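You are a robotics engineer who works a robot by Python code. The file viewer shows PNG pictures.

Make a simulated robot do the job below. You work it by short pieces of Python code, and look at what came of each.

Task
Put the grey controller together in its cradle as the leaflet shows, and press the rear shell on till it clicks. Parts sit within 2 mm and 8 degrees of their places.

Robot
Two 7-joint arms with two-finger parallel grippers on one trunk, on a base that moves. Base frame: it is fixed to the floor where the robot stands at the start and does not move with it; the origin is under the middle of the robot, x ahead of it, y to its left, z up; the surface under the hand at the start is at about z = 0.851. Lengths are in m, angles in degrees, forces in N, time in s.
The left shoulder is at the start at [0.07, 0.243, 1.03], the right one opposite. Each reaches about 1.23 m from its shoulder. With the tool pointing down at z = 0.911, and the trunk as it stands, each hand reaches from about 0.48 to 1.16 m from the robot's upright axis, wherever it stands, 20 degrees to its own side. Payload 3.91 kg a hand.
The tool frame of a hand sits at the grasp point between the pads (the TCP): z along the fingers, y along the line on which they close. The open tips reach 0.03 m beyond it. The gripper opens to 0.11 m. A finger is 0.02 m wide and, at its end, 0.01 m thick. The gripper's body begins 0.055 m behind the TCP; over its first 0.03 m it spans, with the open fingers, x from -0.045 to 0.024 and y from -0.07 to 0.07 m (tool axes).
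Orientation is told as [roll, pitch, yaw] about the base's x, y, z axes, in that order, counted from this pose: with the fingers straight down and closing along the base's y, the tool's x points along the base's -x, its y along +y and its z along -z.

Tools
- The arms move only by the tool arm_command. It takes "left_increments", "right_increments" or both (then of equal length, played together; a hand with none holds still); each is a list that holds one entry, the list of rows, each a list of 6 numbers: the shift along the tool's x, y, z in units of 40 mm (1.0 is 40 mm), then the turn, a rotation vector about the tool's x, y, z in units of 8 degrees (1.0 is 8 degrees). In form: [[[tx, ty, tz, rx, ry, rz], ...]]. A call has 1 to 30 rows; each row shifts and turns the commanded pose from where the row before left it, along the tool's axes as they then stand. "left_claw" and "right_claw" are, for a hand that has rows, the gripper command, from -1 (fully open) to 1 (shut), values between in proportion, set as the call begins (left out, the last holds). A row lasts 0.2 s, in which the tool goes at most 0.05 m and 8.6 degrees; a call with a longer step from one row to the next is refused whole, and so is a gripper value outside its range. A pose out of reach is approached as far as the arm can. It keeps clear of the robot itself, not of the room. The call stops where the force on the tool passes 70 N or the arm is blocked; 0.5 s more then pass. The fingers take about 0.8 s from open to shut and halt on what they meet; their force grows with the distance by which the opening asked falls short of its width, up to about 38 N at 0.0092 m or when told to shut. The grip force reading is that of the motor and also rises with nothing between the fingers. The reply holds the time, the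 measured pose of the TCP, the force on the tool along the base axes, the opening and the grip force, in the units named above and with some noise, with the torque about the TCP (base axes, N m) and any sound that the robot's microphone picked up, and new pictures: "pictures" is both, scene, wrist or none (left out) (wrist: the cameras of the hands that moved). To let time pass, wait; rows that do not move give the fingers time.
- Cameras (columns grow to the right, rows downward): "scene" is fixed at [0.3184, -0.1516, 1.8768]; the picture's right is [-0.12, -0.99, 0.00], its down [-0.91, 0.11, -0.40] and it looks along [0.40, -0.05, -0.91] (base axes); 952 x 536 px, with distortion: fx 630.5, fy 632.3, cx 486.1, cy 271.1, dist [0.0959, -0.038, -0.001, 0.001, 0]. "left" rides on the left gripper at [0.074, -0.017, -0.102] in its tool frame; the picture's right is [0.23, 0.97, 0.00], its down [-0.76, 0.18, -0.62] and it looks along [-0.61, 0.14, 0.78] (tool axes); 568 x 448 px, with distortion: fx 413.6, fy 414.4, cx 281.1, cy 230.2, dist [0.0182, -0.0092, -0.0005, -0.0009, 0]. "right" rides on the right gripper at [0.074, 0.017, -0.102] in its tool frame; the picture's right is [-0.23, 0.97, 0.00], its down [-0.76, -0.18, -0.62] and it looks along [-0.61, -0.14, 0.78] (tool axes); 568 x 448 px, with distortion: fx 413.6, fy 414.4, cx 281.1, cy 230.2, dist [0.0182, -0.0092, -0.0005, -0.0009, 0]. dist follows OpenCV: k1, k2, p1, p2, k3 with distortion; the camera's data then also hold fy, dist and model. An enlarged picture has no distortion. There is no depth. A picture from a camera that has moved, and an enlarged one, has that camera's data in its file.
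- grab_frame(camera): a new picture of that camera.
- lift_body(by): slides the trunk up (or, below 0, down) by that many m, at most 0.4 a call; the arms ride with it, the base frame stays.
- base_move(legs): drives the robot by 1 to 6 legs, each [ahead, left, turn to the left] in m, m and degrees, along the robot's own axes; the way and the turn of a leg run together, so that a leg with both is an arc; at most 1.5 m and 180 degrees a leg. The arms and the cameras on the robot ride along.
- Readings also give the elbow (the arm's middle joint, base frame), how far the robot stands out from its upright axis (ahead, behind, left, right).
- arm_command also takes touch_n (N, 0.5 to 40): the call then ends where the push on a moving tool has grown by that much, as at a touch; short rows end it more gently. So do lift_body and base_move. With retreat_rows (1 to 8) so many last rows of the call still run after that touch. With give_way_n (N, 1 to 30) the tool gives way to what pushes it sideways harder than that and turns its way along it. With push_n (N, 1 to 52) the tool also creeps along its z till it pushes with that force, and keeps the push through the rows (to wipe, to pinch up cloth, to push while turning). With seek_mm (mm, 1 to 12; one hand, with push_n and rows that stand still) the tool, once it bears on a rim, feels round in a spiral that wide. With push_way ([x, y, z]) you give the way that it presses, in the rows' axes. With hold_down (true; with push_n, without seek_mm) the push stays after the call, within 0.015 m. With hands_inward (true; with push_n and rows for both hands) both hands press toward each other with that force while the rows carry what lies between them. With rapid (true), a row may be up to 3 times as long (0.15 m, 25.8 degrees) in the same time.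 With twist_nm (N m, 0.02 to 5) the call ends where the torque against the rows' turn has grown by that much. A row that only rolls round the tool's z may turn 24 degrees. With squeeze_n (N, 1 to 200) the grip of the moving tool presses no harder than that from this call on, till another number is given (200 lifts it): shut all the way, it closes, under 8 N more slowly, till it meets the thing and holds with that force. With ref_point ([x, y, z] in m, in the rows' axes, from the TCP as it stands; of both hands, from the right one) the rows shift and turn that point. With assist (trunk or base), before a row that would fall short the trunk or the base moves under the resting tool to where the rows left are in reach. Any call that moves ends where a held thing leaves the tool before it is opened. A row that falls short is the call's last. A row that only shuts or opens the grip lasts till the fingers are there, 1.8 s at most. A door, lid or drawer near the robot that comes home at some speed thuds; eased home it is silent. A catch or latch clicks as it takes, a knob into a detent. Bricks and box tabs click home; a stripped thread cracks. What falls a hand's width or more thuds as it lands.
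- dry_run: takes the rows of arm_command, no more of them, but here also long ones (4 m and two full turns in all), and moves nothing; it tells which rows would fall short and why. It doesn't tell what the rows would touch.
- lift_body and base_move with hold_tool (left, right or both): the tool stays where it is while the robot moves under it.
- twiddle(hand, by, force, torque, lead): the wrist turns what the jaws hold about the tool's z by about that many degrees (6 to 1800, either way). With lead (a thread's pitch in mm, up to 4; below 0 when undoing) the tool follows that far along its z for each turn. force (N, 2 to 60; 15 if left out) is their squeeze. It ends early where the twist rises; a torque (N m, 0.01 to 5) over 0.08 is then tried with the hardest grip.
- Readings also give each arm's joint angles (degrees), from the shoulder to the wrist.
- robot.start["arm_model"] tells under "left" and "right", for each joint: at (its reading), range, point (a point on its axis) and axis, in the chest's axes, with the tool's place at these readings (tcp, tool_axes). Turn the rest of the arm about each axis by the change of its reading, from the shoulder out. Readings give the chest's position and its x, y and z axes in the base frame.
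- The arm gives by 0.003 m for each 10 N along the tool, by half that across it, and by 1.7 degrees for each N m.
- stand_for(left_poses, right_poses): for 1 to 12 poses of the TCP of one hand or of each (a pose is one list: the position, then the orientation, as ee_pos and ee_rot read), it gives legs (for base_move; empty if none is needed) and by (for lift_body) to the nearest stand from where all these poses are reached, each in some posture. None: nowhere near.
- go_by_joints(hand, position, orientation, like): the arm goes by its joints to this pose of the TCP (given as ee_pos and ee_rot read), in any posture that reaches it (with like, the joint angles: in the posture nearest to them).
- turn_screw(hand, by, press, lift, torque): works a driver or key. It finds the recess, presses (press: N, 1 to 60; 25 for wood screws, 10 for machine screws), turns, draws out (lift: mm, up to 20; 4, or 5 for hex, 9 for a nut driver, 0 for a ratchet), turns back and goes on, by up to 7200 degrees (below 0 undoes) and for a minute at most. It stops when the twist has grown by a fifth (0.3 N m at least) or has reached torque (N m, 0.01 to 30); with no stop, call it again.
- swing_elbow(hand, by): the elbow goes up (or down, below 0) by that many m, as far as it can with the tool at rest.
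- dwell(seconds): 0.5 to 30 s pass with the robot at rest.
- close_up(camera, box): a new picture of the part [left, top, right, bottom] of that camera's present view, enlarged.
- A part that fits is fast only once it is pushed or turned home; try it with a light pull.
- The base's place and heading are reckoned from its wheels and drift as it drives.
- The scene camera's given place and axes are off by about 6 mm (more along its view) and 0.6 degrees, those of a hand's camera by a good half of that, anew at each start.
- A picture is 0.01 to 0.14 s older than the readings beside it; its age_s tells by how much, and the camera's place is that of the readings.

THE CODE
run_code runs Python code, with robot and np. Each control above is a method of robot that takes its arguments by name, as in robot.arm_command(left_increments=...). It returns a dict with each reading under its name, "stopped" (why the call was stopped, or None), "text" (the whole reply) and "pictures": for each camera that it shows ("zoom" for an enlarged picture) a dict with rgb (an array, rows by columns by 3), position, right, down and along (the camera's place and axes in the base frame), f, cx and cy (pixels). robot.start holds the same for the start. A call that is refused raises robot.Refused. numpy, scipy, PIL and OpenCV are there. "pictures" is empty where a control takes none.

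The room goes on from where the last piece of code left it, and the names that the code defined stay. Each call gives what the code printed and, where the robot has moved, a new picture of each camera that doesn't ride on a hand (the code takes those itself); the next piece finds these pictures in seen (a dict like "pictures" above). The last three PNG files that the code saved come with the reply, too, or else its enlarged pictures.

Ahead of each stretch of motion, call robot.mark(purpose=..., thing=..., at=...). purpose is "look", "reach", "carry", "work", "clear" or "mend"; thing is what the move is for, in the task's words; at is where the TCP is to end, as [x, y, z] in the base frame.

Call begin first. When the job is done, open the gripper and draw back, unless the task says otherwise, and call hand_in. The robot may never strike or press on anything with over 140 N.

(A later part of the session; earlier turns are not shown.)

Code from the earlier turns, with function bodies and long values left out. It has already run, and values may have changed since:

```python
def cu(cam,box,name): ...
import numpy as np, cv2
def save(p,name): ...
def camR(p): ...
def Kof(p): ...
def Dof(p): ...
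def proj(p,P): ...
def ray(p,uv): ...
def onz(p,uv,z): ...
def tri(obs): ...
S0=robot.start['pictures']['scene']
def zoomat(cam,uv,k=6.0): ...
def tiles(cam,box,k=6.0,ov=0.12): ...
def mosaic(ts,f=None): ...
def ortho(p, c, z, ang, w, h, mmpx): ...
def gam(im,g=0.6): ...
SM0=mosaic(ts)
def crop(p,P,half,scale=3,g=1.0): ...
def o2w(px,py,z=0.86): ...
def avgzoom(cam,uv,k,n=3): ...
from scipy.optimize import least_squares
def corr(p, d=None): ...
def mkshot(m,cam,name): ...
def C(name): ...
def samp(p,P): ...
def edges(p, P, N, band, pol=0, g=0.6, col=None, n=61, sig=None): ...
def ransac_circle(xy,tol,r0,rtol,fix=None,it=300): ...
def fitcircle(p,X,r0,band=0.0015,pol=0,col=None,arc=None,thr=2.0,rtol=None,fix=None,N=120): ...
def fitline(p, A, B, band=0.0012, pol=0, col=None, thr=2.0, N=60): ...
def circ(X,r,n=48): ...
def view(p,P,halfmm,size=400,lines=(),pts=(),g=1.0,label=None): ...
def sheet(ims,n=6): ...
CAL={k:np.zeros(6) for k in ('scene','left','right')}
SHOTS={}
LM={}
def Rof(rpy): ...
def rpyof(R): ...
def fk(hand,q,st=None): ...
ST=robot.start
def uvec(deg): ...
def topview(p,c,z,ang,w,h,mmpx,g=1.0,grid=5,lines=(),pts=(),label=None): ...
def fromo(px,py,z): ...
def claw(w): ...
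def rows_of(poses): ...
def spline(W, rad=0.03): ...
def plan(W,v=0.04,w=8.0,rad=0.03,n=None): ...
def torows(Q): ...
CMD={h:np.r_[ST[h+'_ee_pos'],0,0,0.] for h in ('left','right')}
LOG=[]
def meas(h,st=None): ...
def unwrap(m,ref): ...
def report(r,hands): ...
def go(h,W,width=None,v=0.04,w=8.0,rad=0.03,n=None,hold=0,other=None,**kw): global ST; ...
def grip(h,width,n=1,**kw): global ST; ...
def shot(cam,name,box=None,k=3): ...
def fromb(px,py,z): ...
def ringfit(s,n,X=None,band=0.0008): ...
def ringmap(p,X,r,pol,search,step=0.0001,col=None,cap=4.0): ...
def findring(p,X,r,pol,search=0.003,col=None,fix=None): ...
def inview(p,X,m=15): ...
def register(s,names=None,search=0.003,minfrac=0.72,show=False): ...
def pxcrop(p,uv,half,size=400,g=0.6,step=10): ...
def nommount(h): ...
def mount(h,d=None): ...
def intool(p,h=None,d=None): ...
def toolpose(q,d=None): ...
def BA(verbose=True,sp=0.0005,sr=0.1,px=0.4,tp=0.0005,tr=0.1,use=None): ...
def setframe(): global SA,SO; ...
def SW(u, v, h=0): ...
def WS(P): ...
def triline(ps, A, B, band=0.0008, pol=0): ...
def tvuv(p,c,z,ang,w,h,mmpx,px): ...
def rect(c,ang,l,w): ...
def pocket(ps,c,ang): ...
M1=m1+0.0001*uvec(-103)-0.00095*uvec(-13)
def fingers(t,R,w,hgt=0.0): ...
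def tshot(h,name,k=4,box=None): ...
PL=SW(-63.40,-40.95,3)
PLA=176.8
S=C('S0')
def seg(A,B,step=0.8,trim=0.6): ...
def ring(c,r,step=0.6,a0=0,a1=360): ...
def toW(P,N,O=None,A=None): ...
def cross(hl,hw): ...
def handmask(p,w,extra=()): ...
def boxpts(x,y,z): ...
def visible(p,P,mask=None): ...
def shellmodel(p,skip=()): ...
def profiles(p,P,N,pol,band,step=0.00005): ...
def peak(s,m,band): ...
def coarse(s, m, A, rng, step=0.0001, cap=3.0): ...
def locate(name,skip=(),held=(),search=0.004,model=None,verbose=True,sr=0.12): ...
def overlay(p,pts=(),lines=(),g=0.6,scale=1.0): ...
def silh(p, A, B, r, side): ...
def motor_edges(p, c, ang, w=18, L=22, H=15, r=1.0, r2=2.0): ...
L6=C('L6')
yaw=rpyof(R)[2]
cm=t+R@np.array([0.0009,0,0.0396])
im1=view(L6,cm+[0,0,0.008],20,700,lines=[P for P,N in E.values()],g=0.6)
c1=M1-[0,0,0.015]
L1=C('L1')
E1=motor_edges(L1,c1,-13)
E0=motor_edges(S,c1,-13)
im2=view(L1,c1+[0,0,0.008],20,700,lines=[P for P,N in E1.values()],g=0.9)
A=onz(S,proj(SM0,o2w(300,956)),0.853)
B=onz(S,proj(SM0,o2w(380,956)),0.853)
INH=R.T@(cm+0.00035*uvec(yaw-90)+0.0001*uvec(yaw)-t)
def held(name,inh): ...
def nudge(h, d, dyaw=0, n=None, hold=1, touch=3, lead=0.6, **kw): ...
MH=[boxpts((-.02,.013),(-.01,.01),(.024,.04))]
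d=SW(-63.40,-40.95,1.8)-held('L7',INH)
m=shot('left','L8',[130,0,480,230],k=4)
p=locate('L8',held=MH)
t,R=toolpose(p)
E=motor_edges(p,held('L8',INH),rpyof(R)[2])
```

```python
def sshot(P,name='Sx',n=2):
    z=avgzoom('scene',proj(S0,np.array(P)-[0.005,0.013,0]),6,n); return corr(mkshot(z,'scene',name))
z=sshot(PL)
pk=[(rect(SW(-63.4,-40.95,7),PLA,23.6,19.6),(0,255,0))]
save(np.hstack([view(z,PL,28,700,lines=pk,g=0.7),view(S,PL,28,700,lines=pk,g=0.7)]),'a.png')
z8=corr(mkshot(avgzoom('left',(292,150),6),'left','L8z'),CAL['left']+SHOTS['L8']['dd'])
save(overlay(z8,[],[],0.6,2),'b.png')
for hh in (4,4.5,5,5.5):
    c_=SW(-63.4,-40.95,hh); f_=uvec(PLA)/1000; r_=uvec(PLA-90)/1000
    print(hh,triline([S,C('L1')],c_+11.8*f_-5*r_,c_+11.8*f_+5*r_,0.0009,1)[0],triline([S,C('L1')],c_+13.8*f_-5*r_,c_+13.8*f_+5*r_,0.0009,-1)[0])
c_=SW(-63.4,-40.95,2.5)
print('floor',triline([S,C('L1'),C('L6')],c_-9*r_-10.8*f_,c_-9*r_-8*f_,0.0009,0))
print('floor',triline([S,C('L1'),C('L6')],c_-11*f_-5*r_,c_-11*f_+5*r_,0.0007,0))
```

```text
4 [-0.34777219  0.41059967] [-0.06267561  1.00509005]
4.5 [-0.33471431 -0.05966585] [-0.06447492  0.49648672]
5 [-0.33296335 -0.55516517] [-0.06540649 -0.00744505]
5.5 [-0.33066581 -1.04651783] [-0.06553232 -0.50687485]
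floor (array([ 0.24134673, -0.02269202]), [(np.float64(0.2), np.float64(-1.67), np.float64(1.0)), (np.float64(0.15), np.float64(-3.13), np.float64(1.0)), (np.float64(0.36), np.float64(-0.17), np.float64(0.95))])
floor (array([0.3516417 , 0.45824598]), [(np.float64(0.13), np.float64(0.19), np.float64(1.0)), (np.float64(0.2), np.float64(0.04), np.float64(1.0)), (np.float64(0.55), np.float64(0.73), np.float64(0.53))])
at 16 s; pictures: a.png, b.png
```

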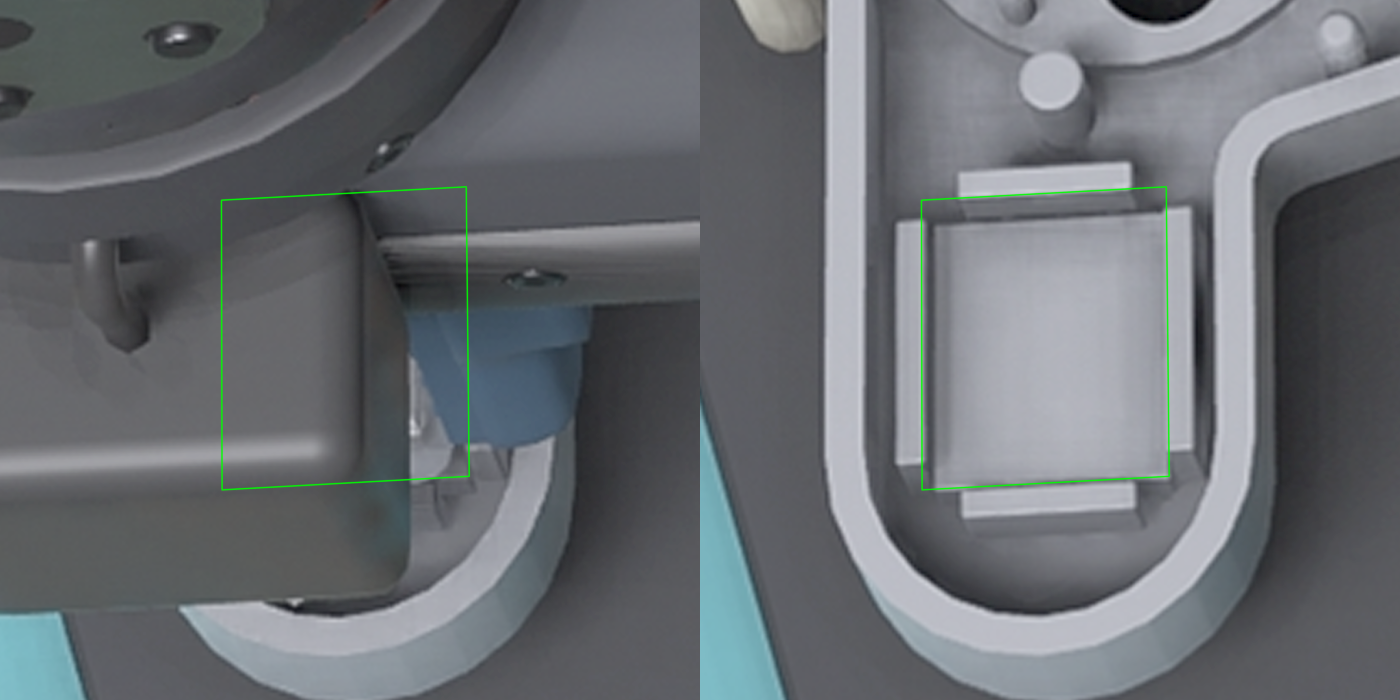

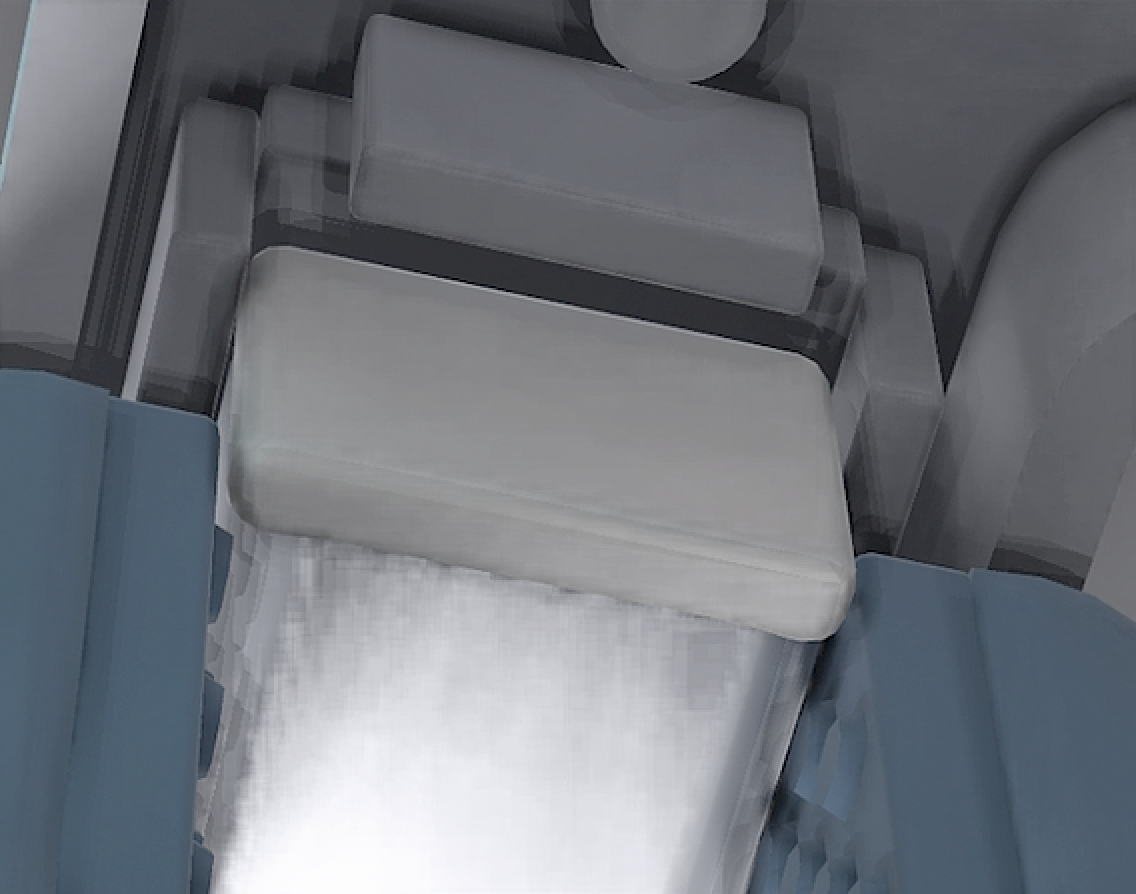

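```python
lib11=r'''
def go(h,W,width=None,v=0.04,w=8.0,rad=0.03,n=None,hold=0,Q=None,**kw):
    global ST
    off=meas(h)[:3]-CMD[h][:3]
    Q=plan([CMD[h]]+list(W),v,w,rad,n) if Q is None else np.array([CMD[h]]+list(Q)); rows=torows(Q)+[[0.]*6]*hold
    a={h+'_increments':[rows]}
    if width is not None: a[h+'_claw']=claw(width)
    r=robot.arm_command(**a,**kw); ST=r
    CMD[h]=Q[-1].copy()
    if r['stopped']:
        F=np.concatenate([np.linspace(a_,b_,30) for a_,b_ in zip(Q[:-1],Q[1:])]); m=meas(h,r)[:3]-off
        CMD[h]=F[np.linalg.norm(F[:,:3]-m,axis=1).argmin()].copy()
    LOG.append((h,CMD[h].copy(),r))
    print(len(rows),'rows'); report(r,[h]); return r
def report(r,hands):
    for h in hands:
        m=unwrap(meas(h,r),CMD[h])
        print(h,'t',r['time'],'pos',m[:3].round(4),'rot',m[3:].round(1),'| -cmd',((m-CMD[h])[:3]*1e3).round(1),(m-CMD[h])[3:].round(1),'F',r[h+'_force'],'M',r[h+'_moment'],'w',r[h+'_width'],'grip',r[h+'_finger_force'],'q',r[h+'_joint angles'])
    extra=[l[:110] for l in r['text'].split('\n') if not l.startswith(('left_','right_','time','trunk','robot x','stands','chest'))]
    print('  ',extra)
def dS(u,v,h): return SW(u,v,h)-SO
'''
open('lib10.py','w').write(lib11); exec(lib11)
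CMD['left'][2]=0.9268
c=CMD['left'].copy()
def off(c,d,dyaw=0): e=np.array(c,float).copy(); e[:3]+=d; e[5]+=dyaw; return e
robot.mark(purpose='carry',thing='near motor into the left pocket',at=[0.591,-0.052,0.925])
r=go('left',None,Q=[off(c,dS(0.4,0.5,0.6)),off(c,dS(0.8,1.1,0.6)),off(c,dS(0.8,1.1,0.3)),off(c,dS(0.8,1.1,-1)),off(c,dS(0.8,1.1,-2)),off(c,dS(0.8,1.1,-3))],hold=1,touch_n=4)
m=shot('left','L9',[130,0,480,230],k=4); p=locate('L9',held=MH)
print(WS(held('L9',INH)))
t,R=toolpose(p); E=motor_edges(p,held('L9',INH),rpyof(R)[2])
save(overlay(p,[],[P for P,N in E.values()]+[(rect(SW(-63.4,-40.95,7),PLA,23.6,19.6),(0,255,0))]),'a.png')
```

```text
7 rows
left t 17.8 pos [ 0.5924 -0.0514  0.9266] rot [ -0.4  -0.2 176.8] | -cmd [-0.1  2.1  2.8] [-0.4 -0.2  0. ] F [0.6, -0.1, -0.2] M [-0.04, 0.02, 0.0] w 0.0172 grip 12.3 q [107.7, 26.0, -98.2, 118.2, -76.3, 82.5, 87.0]
   ["left joints allow a turn about the tool's z of: [260.0, -120.0]"]
L9 score 0.37 0.13 pts 744 inl 620 rms 0.062 dd [1.37 2.99 1.07] [ 0.01  0.01 -0.03] sd [0.2  0.2  0.13]
   tool [ 0.5916 -0.0528  0.9256] [-4.1000e-01 -3.0000e-02  1.7672e+02] -reading [-0.8 -1.4 -1. ] -cmd [-0.9  0.7  1.8] tips at [-62.69 -40.59  11.54]
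[-62.87881271 -39.71450122   1.74487136]
at 18 s; pictures: scene, a.png
```

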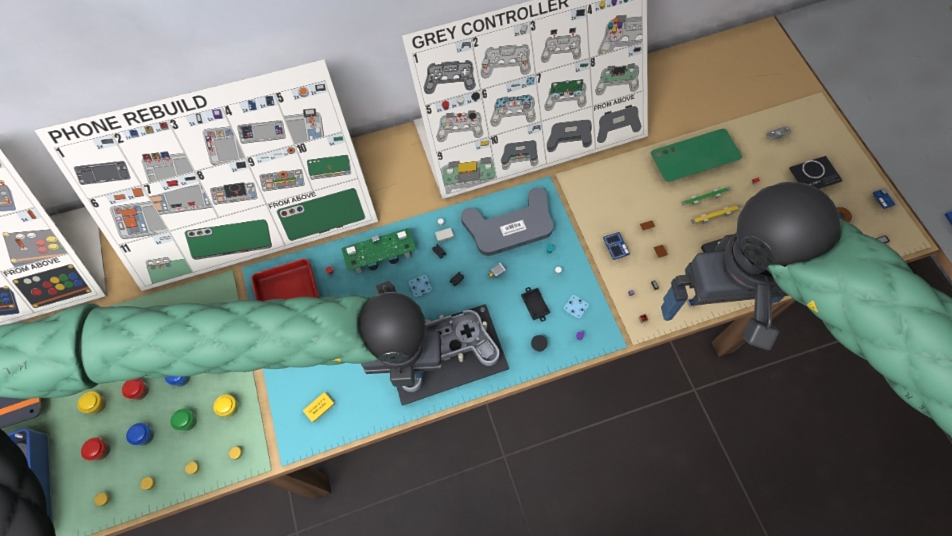

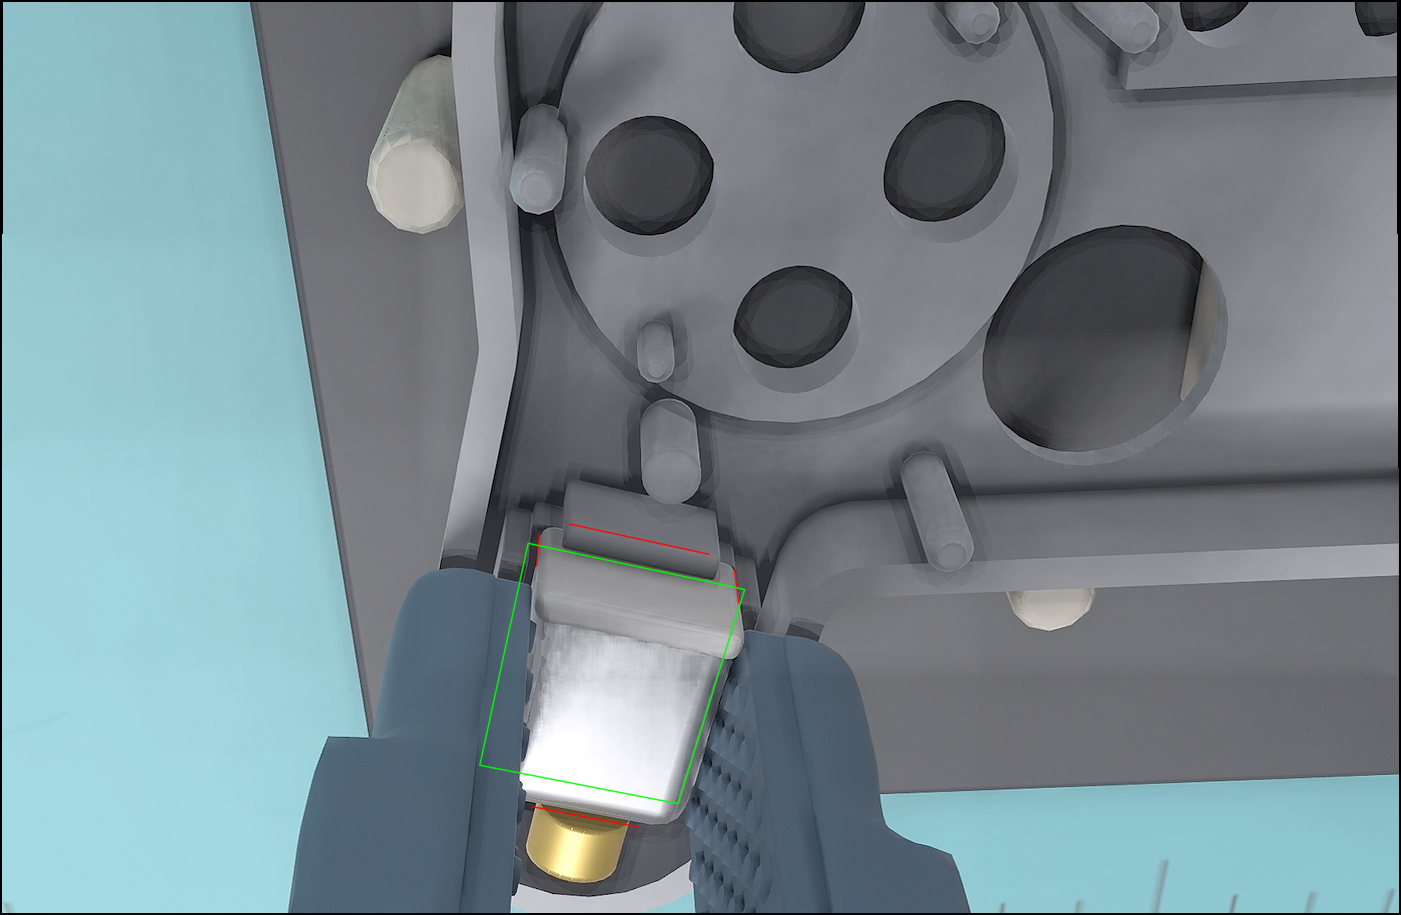

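```python
m2=fromo(1083,450,0.868); bA=fromo(866,278,0.863); bB=fromo(900,431,0.863)
print(m2,bA,bB)
L1=C('L1')
save(sheet([topview(S,m2,0.868,119,44,44,0.08),topview(S,bA,0.863,125,44,44,0.08,g=0.5),topview(S,bB,0.863,-141,44,44,0.08,g=0.5),topview(L1,bB,0.863,-141,44,44,0.08,g=0.5)],2),'a.png')
Sf=corr(mkshot(S0,'scene','Sraw'))
for nm,(bl,br,tl,tr) in dict(grey=((442,198),(648,136),(403,35),None),phone=((141,291),(378,222),(35,130),(325,60))).items():
    A=onz(Sf,bl,0.852);B=onz(Sf,br,0.852); e=(B-A)/np.linalg.norm(B-A); d=ray(Sf,tl); s_=((A-Sf['position'])@e)/(d@e); T=Sf['position']+s_*d
    print(nm,A.round(3),B.round(3),T.round(3),np.degrees(np.arctan2(np.linalg.norm((T-A)[:2]),T[2]-A[2])))
```

```text
[ 0.76718919 -0.21376338  0.868     ] [ 0.81790441 -0.11343486  0.863     ] [ 0.76068818 -0.14048725  0.863     ]
grey [ 0.932 -0.128  0.852] [ 1.024 -0.54   0.852] [ 1.069 -0.097  1.122] 27.41191537739877
phone [0.803 0.406 0.852] [ 0.895 -0.005  0.852] [0.953 0.44  1.11 ] 30.80419306955877
at 18 s; pictures: a.png
```

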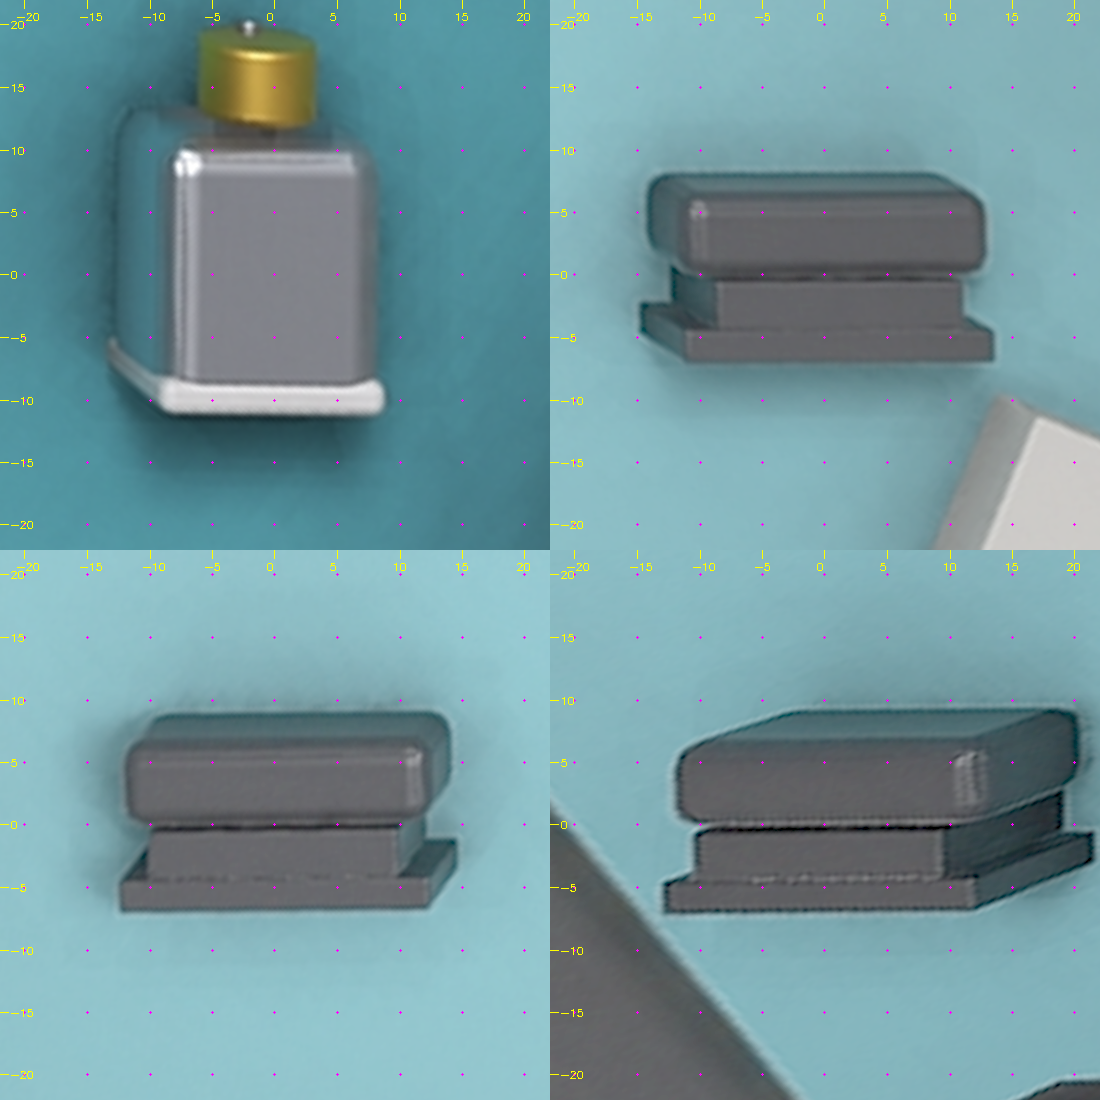

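```python
ZM=0.8541
robot.mark(purpose='clear',thing='near motor',at=[0.5916,-0.0528,0.95])
r=grip('left',0.027)
M2=m2-0.0001*uvec(119)-0.0001*uvec(29); M2[2]=0.8682
c=CMD['left']
robot.mark(purpose='reach',thing='second motor',at=[float(M2[0]),float(M2[1]),0.892])
r=go('left',[off(c,[0,0,0.045]),[M2[0]-0.02,M2[1]+0.02,0.965,0,0,124],[M2[0],M2[1],0.918,0,0,119]],width=0.036,v=0.035,rad=0.025,hold=1)
m=shot('left','L10'); save(m,'a.png')
z=sshot(PL); save(np.hstack([topview(z,SW(-63.4,-40.95),SO[2]+0.0167,PLA,50,50,0.08,lines=[rect(SW(-63.4,-40.95,16.7),PLA,22,18)],g=0.8),view(z,PL,25,625,g=0.8)]),'b.png')
```

```text
left t 18.6 pos [ 0.5926 -0.051   0.9261] rot [  0.2  -0.2 176.8] | -cmd [0.1 2.5 2.3] [ 0.2 -0.2  0. ] F [0.5, -0.1, -0.5] M [-0.02, 0.0, -0.05] w 0.0273 grip 0.0 q [107.6, 26.2, -98.1, 118.3, -76.3, 82.2, 86.8]
   ["left joints allow a turn about the tool's z of: [260.0, -120.0]"]
12 rows
left t 21.2 pos [ 0.7671 -0.2114  0.9175] rot [  0.2  -0.3 119.3] | -cmd [-0.1  2.5 -0.5] [ 0.2 -0.3  0.3] F [0.0, -0.3, -0.1] M [-0.02, -0.03, -0.03] w 0.0363 grip 0.1 q [100.5, 6.7, -94.2, 83.5, -79.5, 88.1, 15.4]
   ["left joints allow a turn about the tool's z of: [180.0, -160.0]"]
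at 21 s; pictures: scene, a.png, b.png
```

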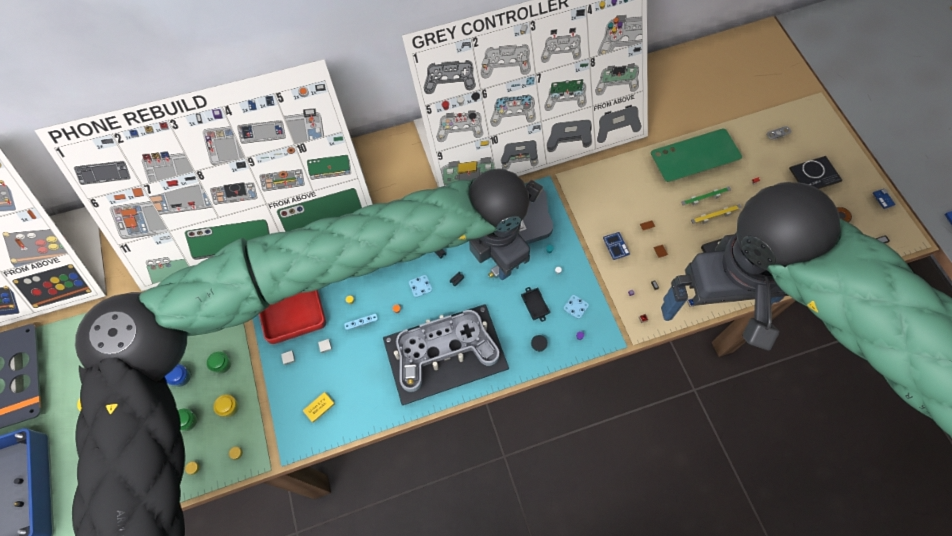

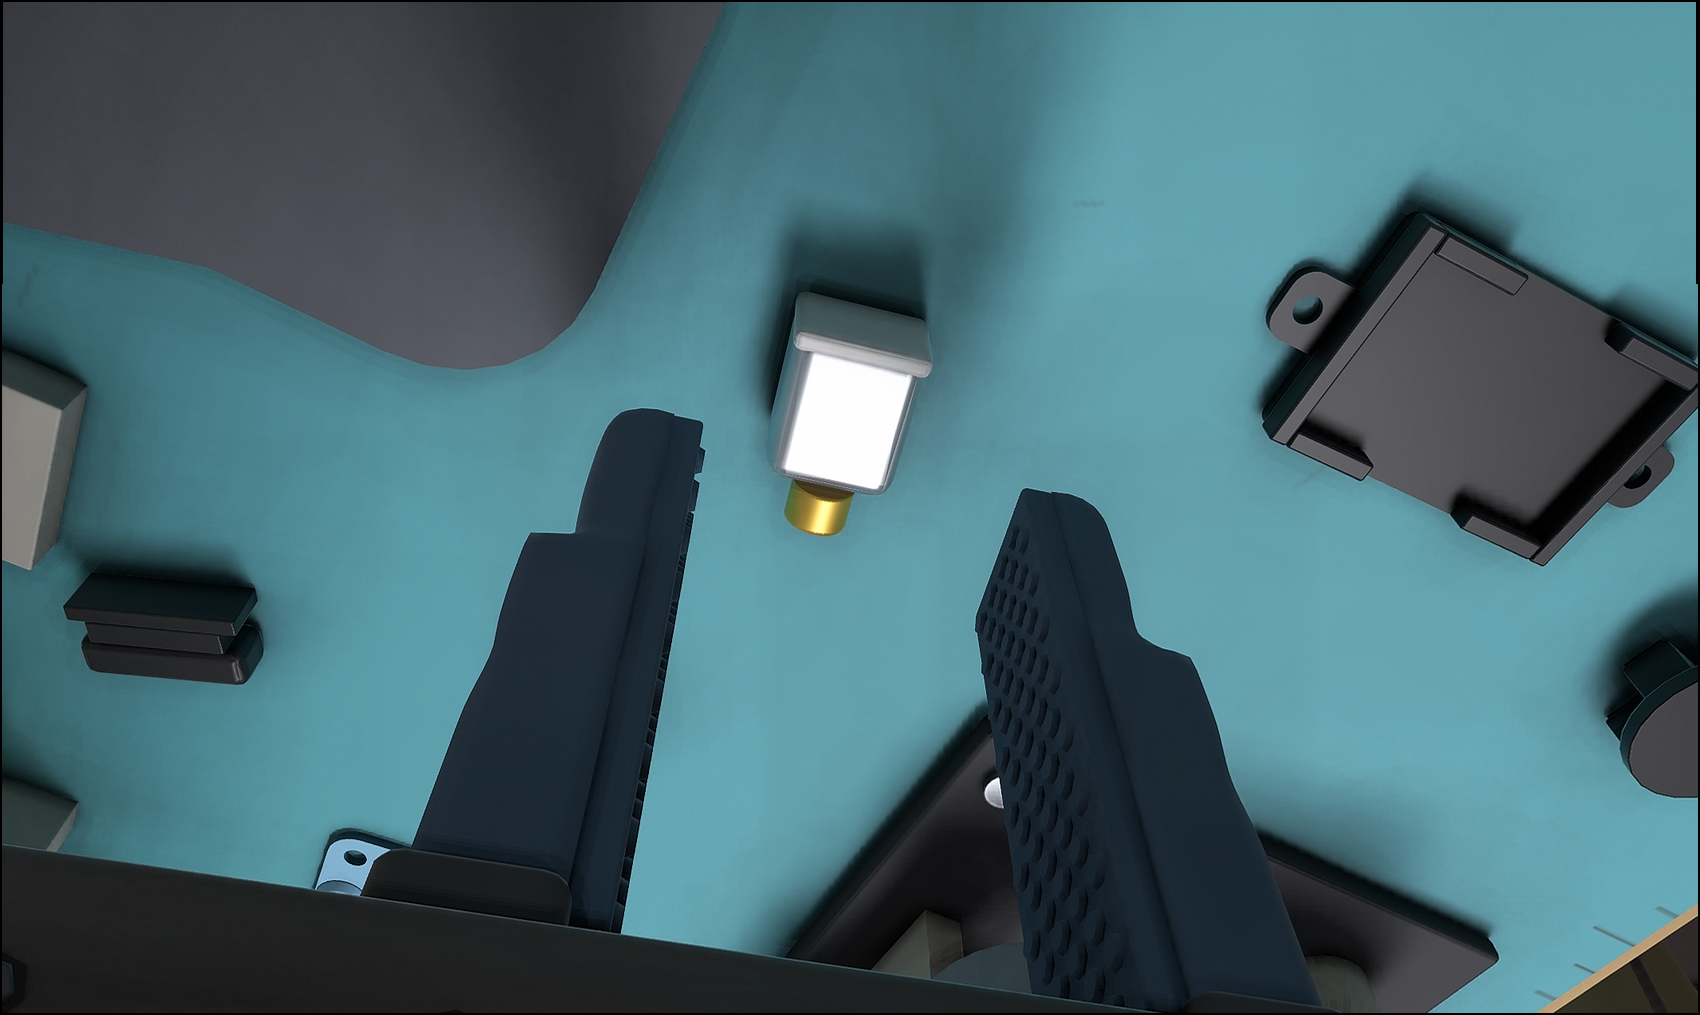

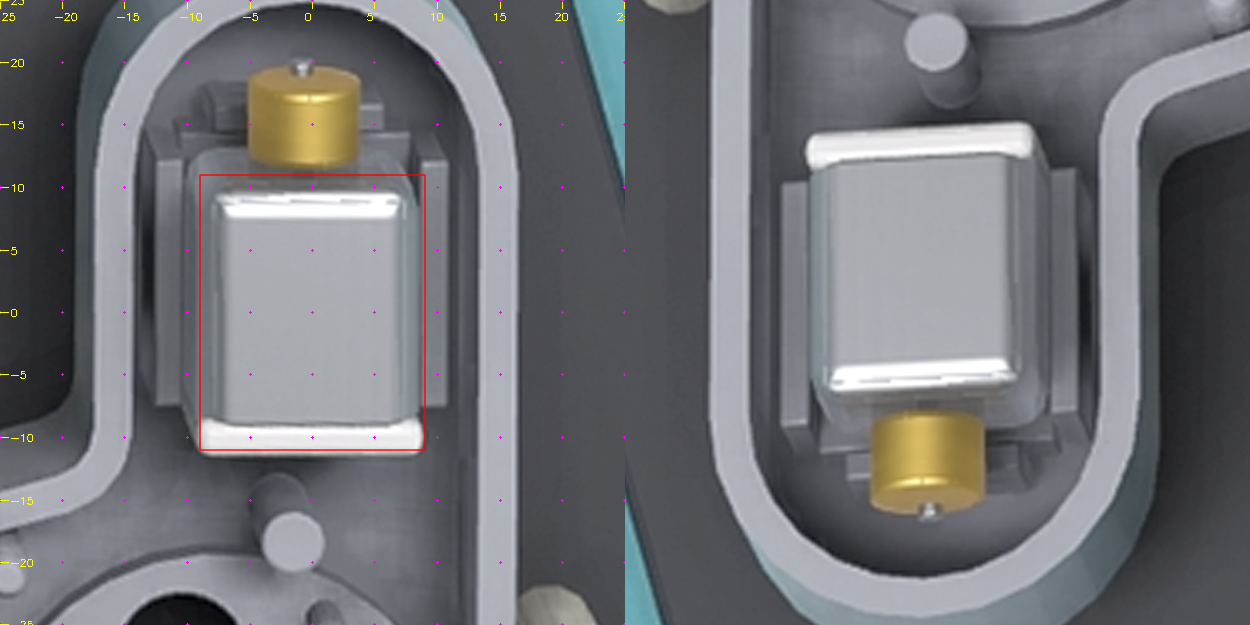

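```python
lib12=r'''
def prism(p,O,A,segs,z0,z1,step=0.6,trim=0.5,top=True,bot=True,rnd=0.0):
    # segs: (a,b) in local mm (right, forward), listed with the outside on the right of a->b
    out=[]
    for a,b in segs:
        for z,isb in ((z1,False),(z0,True)):
            if (isb and not bot) or (not isb and not top): continue
            P,N=seg(np.r_[a,z],np.r_[b,z],step,trim+rnd); P,N=toW(P,-N,O,A)
            D=p['position']-P; fa=(D*N).sum(1); face=fa>0
            if isb and (fa<0.04*D[:,2]).any(): continue
            if rnd:
                if not isb and face.any(): continue
                c=P-N*rnd/1000+np.array([0,0,(1 if isb else -1)*rnd/1000]); th=np.arctan2(fa,D[:,2])
                P=c+rnd/1000*(N*np.cos(th)[:,None]-np.array([0,0,1.])*np.sin(th)[:,None])
            out.append((P,N,np.zeros(len(P))))
    return out
def rsegs(x0,x1,y0,y1): return [((x0,y0),(x1,y0)),((x1,y0),(x1,y1)),((x1,y1),(x0,y1)),((x0,y1),(x0,y0))]
def disc(p,O,A,c,r,z0,z1,pol=0,top=True,bot=False,step=0.4):
    out=[]
    if top: P,N=toW(*ring((c[0],c[1],z1),r,step),O,A); out.append((P,N,np.full(len(P),pol)))
    if bot:
        P,N=toW(*ring((c[0],c[1],z0),r,step),O,A); D=p['position']-P; k=(D*N).sum(1)>0.3*np.linalg.norm(D[:,:2],axis=1); out.append((P[k],N[k],np.full(k.sum(),pol)))
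    return out
def cat(L):
    return tuple(np.concatenate(x) for x in zip(*L))
def m_bumper(p,O,A,H=None):
    H=H or DIM['bumpH']
    L=prism(p,O,A,[((-12.5,-4.5),(12.5,-4.5)),((12.5,-4.5),(12.5,-2)),((-12.5,-2),(-12.5,-4.5))],0,H,0.3,0.3)
    L+=prism(p,O,A,[((10,-2),(10,2)),((-10,2),(-10,-2)),((12.5,-2),(10,-2)),((-10,-2),(-12.5,-2))],0,H,0.3,0.3,bot=False)
    L+=prism(p,O,A,[((12,2),(12,9)),((12,9),(-12,9)),((-12,9),(-12,2))],0,H,0.4,0.3,rnd=1.6)
    return cat(L)
def m_motor(p,O,A):
    L=prism(p,O,A,[((-9,-11),(9,-11))],0,14,0.4,0.5,rnd=1.0)+prism(p,O,A,[((9,-11),(9,-8.4)),((-9,-8.4),(-9,-11))],0,14,0.1,0.0,rnd=1.0)
    L+=prism(p,O,A,[((8.8,-9),(8.8,11)),((8.8,11),(-8.8,11)),((-8.8,11),(-8.8,-9))],0.2,13.8,0.5,0.5,rnd=2.2)
    return cat(L)
def fitpart(ps,model,O,A,search=0.002,sz=1e-5,sa=3.0,masks=None,verbose=True,name='',bands=(0.0005,0.0003,0.00025),thr=1.0):
    # pose (origin O, direction A) of a part from one or more located pictures
    ps=ps if isinstance(ps,list) else [ps]; masks=masks or [None]*len(ps); O=np.array(O,float); z0=O[2]; A0=A
    if search:
        SS=[];AA=[]
        for p,mk in zip(ps,masks):
            P,N,pol=model(p,O,A); k=visible(p,P,mk); P,N,pol=P[k],N[k],pol[k]; s,m=profiles(p,P,N,pol,search*1.5+0.0012); SS.append(m)
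            AA.append(np.c_[N[:,:2],np.cross(P-O,N)[:,2]])
        g,sc,med=coarse(s,np.concatenate(SS),np.concatenate(AA),[search,search,np.radians(sa)],[0.00015,0.00015,np.radians(0.5)]); O[:2]+=g[:2]; A+=np.degrees(g[2])
    for band in bands:
        rows=[];o_=[];w_=[];Es=[];tot=0
        for p,mk in zip(ps,masks):
            P,N,pol=model(p,O,A); k=visible(p,P,mk); P,N,pol=P[k],N[k],pol[k]; tot+=len(P)
            s,m=profiles(p,P,N,pol,0.0009); o,st=peak(s,m,band); ok=st>thr; P,N,o,st=P[ok],N[ok],o[ok],st[ok]; D=P-p['position']
            rows.append(np.c_[N[:,:2],-(D[:,:2]*N[:,:2]).sum(1)/D[:,2],np.cross(P-O,N)[:,2]*1e3*np.pi/180]); o_.append(o*1e3); w_.append(np.clip(st/5,0.3,1)); Es.append(P+o[:,None]*N)
        J=np.concatenate(rows);o=np.concatenate(o_);w=np.concatenate(w_)
        def f(y):
            e=(J@y-o)/0.06; return np.r_[np.sign(e)*np.sqrt(np.log1p(e**2))*w*0.5,(y[2]+(O[2]-z0)*1e3)/(sz*1e3),(y[3]+A-A0)/max(sa,0.01),y[:2]/5]
        sol=least_squares(f,np.zeros(4)); O+=sol.x[:3]/1000; A+=sol.x[3]
    e=J@sol.x-o; inl=np.abs(e)<0.12; sd=np.sqrt(np.diag(np.linalg.inv(sol.jac.T@sol.jac)))
    if verbose: print(name,'O',O.round(5),'A',round(A,2),'inl',inl.sum(),'/',tot,'rms',np.sqrt(np.mean(e[inl]**2)).round(3),'sd',sd.round(2))
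    return dict(O=O,A=A,E=np.concatenate(Es)[inl],frac=inl.sum()/tot,model=model)
def world(p,shell=True,skip=()):
    L=[]
    for n,q in PARTS.items():
        if n in skip or not inview(p,q['O'],-250): continue
        L.append(q['model'](p,q['O'],q['A']))
    if shell: L.append(shellmodel(p,skip))
    return cat(L)
def showpart(p,q,half=18,size=450,g=0.6,label=None):
    return view(p,q['O']+[0,0,0.005],half,size,pts=[q['model'](p,q['O'],q['A'])[0]],g=g,label=label)
'''
open('lib11.py','w').write(lib12); exec(lib12)
DIM={'bumpH':9.5}; PARTS={}
L10=C('L10')
PARTS['bumpB']=fitpart([S,L1],m_bumper,np.r_[bB[:2],ZM]-0.0022*uvec(-141),-141,sz=0.002,name='bumpB')
PARTS['bumpA']=fitpart(S,m_bumper,np.r_[bA[:2],PARTS['bumpB']['O'][2]]-0.0022*uvec(125)+0.0012*uvec(35),125,name='bumpA')
q1=fitpart([S,L1],m_motor,np.r_[M1[:2],ZM],-13,sz=0.002,name='motor1 at start')
PARTS['motor2']=fitpart(S,m_motor,np.r_[M2[:2],ZM],119,name='motor2')
hd=fromo(1183,655,0.861)
save(np.hstack([showpart(S,PARTS['bumpB']),showpart(L1,PARTS['bumpB']),showpart(S,PARTS['motor2'],g=1),showpart(L1,q1,g=1)]),'a.png')
save(np.hstack([topview(p,hd,0.862,17,50,76,0.09,g=0.5) for p in (S,C('R0'),L10)]),'b.png'); print(hd)
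```

```text
bumpB O [ 0.7626  -0.13915  0.85393] A -140.34 inl 262 / 469 rms 0.05 sd [0.04 0.02 0.05 0.09]
bumpA O [ 0.82038 -0.11471  0.85393] A 125.38 inl 131 / 243 rms 0.038 sd [0.02 0.02 0.01 0.11]
motor1 at start O [0.55811 0.0168  0.85373] A -12.98 inl 273 / 355 rms 0.039 sd [0.04 0.02 0.16 0.09]
motor2 O [ 0.76744 -0.21402  0.8541 ] A 118.35 inl 140 / 210 rms 0.027 sd [0.02 0.02 0.01 0.15]
[ 0.69837844 -0.27186829  0.861     ]
at 21 s; pictures: a.png, b.png
```

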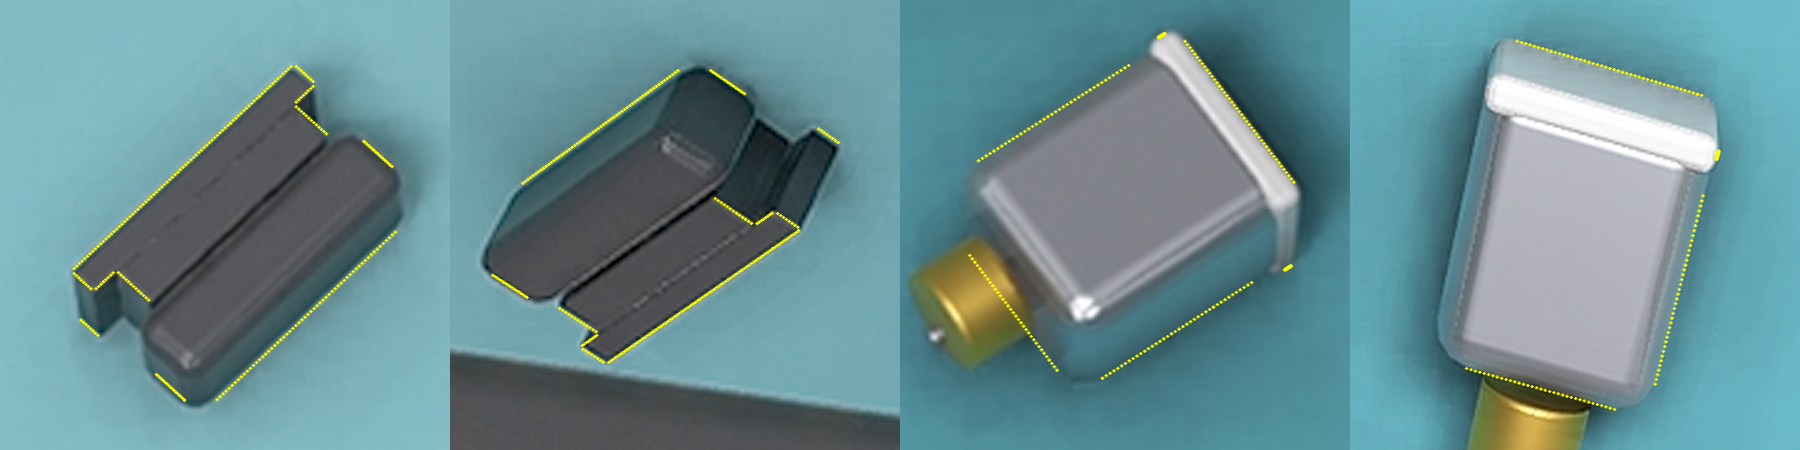

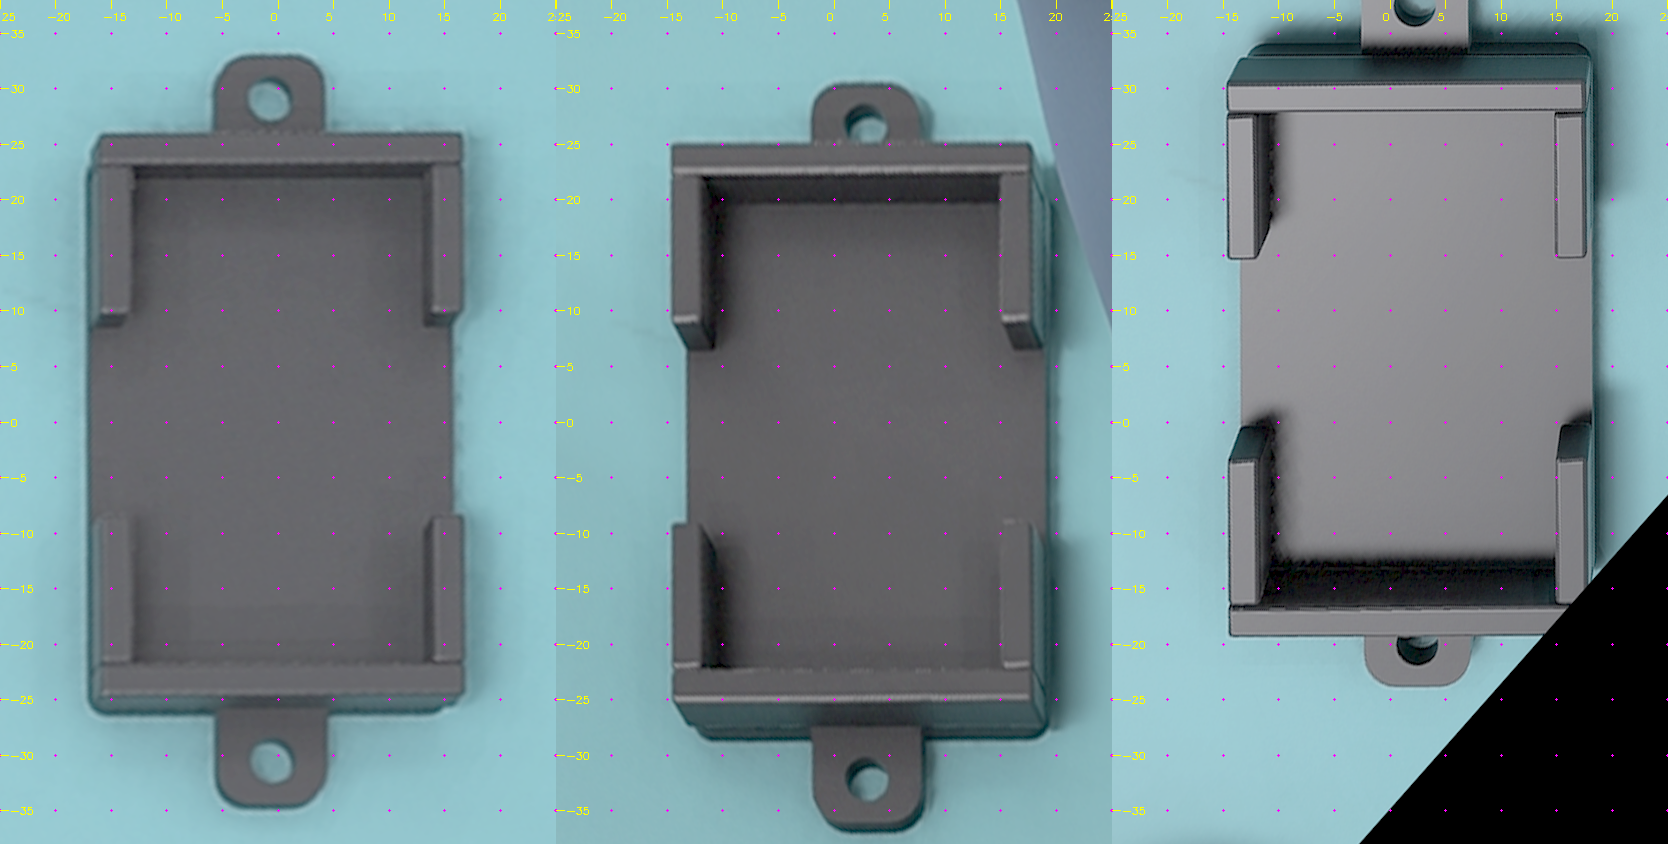

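```python
ZM=0.8539
Rr=C('R0')
hp=[]
for q in ((-0.7,29),(-0.5,-30.5)):
    X=onz(S,proj(S,np.r_[hd[:2],0.862]+(q[0]*uvec(-73)+q[1]*uvec(17))/1000),0.856)
    fs=[findring(p,X,0.002,-1,0.001) for p in (S,Rr)]
    X,res=tri([(p,f['uv']) for p,f in zip((S,Rr),fs)]); print(X.round(5),res*1e3,[(round(f['r']*1e3,2),f['frac']) for f in fs]); hp.append(X)
HO=(hp[0]+hp[1])/2; HA=np.degrees(np.arctan2(*(hp[0]-hp[1])[1::-1])); print(HO,HA,np.linalg.norm(hp[0]-hp[1]))
def LW(O,A,r,f,z=0): return np.array(O)+(r*uvec(A-90)+f*uvec(A)+np.array([0,0,z]))/1000
HO[2]=ZM
for a,b in (((-14,25.3),(14,25.3)),((16.3,23),(16.3,11)),((16.3,-11),(16.3,-23)),((-16.3,11),(-16.3,23))):
    print(a,b,triline([S,Rr],LW(HO,HA,*a,6.5),LW(HO,HA,*b,6.5),0.0008,0))
```

```text
[ 0.72899 -0.26354  0.85369] [0.25298833 0.25298833] [(np.float64(1.88), np.float64(0.6583333333333333)), (np.float64(1.88), np.float64(0.6333333333333333))]
[ 0.67151 -0.28123  0.8545 ] [0.07292063 0.07292063] [(np.float64(1.77), np.float64(1.0)), (np.float64(1.54), np.float64(0.9333333333333333))]
[ 0.7002513  -0.27238149  0.85409523] 17.10386773001599 0.060148638634801695
(-14, 25.3) (14, 25.3) (array([-0.06194142, -0.70329298]), [(np.float64(-0.31), np.float64(0.05), np.float64(0.83)), (np.float64(-0.57), np.float64(0.09), np.float64(0.85))])
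(16.3, 23) (16.3, 11) (array([ 0.02078007, -0.84184806]), [(np.float64(-0.18), np.float64(0.47), np.float64(1.0)), (np.float64(0.23), np.float64(-0.18), np.float64(0.73))])
(16.3, -11) (16.3, -23) (array([-0.17061289,  0.19477671]), [(np.float64(-0.12), np.float64(0.14), np.float64(1.0)), (np.float64(-0.22), np.float64(0.39), np.float64(0.83))])
(-16.3, 11) (-16.3, 23) (array([ 0.32428136, -1.1487863 ]), [(np.float64(0.56), np.float64(0.26), np.float64(0.97)), (np.float64(-0.06), np.float64(0.02), np.float64(1.0))])
at 21 s; pictures: none, as the robot has not moved
```

```python
lib13=r'''
def hole(p,O,A,c,r,z0,z1,pol=0):
    P,N=toW(*ring((c[0],c[1],z1),r,0.3),O,A); D=p['position']-P; k=(D*N).sum(1)>0.1*np.linalg.norm(D[:,:2],axis=1)
    P2,N2=toW(*ring((c[0],c[1],z0),r,0.3),O,A); D=p['position']-P2; U=P2+D*((z1-z0)/1000/D[:,2])[:,None]; k2=np.linalg.norm((U-LW(O,A,c[0],c[1]))[:,:2],axis=1)<(r-0.25)/1000
    return [(P[k],N[k],np.full(k.sum(),pol)),(P2[k2],N2[k2],np.full(k2.sum(),pol))]
def LW(O,A,r,f,z=0): return np.array(O)+(r*uvec(A-90)+f*uvec(A)+np.array([0,0,z]))/1000
def m_holder(p,O,A):
    a,b,H=DIM['holder']
    sg=[((-a,-b),(a,-b)),((a,b),(-a,b)),((a,-b),(a,-9.3)),((a,9.3),(a,b)),((-a,b),(-a,9.3)),((-a,-9.3),(-a,-b))]
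    L=prism(p,O,A,sg,0,H,0.6,0.6,bot=False,rnd=0.3)
    L+=prism(p,O,A,[((a,-b+2),(a,b-2)),((-a,b-2),(-a,-b+2)),((-a+2,-b),(-5.5,-b)),((5.5,-b),(a-2,-b)),((a-2,b),(5.5,b)),((-5.5,b),(-a+2,b))],0,2,0.6,0.5,top=False)
    L+=prism(p,O,A,[((a,-5),(a,5)),((-a,5),(-a,-5))],0,2,0.6,0.5,bot=False)
    for s in (-1,1): L+=hole(p,O,A,(0,30*s),2.0,0,2)
    return cat(L)
def m_disc(r,H,pol=0):
    return lambda p,O,A:cat(disc(p,O,A,(0,0),r,0,H,pol))
'''
open('lib12.py','w').write(lib13); exec(lib13)
DIM['holder']=(16.1,25.2,6.0)
PARTS['holder']=fitpart(S,m_holder,HO,HA,name='holder',search=0.001,sa=1)
PARTS['screwL']=dict(O=np.r_[LM['screwL']],A=0,model=m_disc(4.0,0,-1)); PARTS['screwR']=dict(O=np.r_[LM['screwR']],A=0,model=m_disc(4.0,0,-1))
PARTS['dpad']=dict(O=np.r_[LM['dpad'][:2],ZM],A=0,model=m_disc(14,13))
p=locate('L10',model=lambda q:world(q,False),search=0.007)
save(overlay(p,[SHOTS['L10']['E']]),'a.png')
save(np.hstack([showpart(q,PARTS['holder'],40,600,0.5) for q in (S,Rr,p)]),'b.png')
q=fitpart(p,m_motor,PARTS['motor2']['O'],PARTS['motor2']['A'],name='motor2 now')
```

```text
holder O [ 0.70014 -0.27185  0.8539 ] A 17.2 inl 135 / 308 rms 0.034 sd [0.02 0.01 0.01 0.05]
L10 score 0.56 0.23 pts 920 inl 487 rms 0.058 dd [2.74 1.08 1.02] [-0.05 -0.07 -0.05] sd [0.05 0.15 0.02]
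   tool [ 0.765  -0.2119  0.9182] [ 2.0000e-02 -3.6000e-01  1.1917e+02] -reading [-2.1 -0.5  0.7] -cmd [-2.1  2.   0.2] tips at [130.4   93.93   4.16]
motor2 now O [ 0.76748 -0.21403  0.8541 ] A 118.09 inl 172 / 210 rms 0.051 sd [0.02 0.02 0.01 0.12]
at 21 s; pictures: a.png, b.png
```

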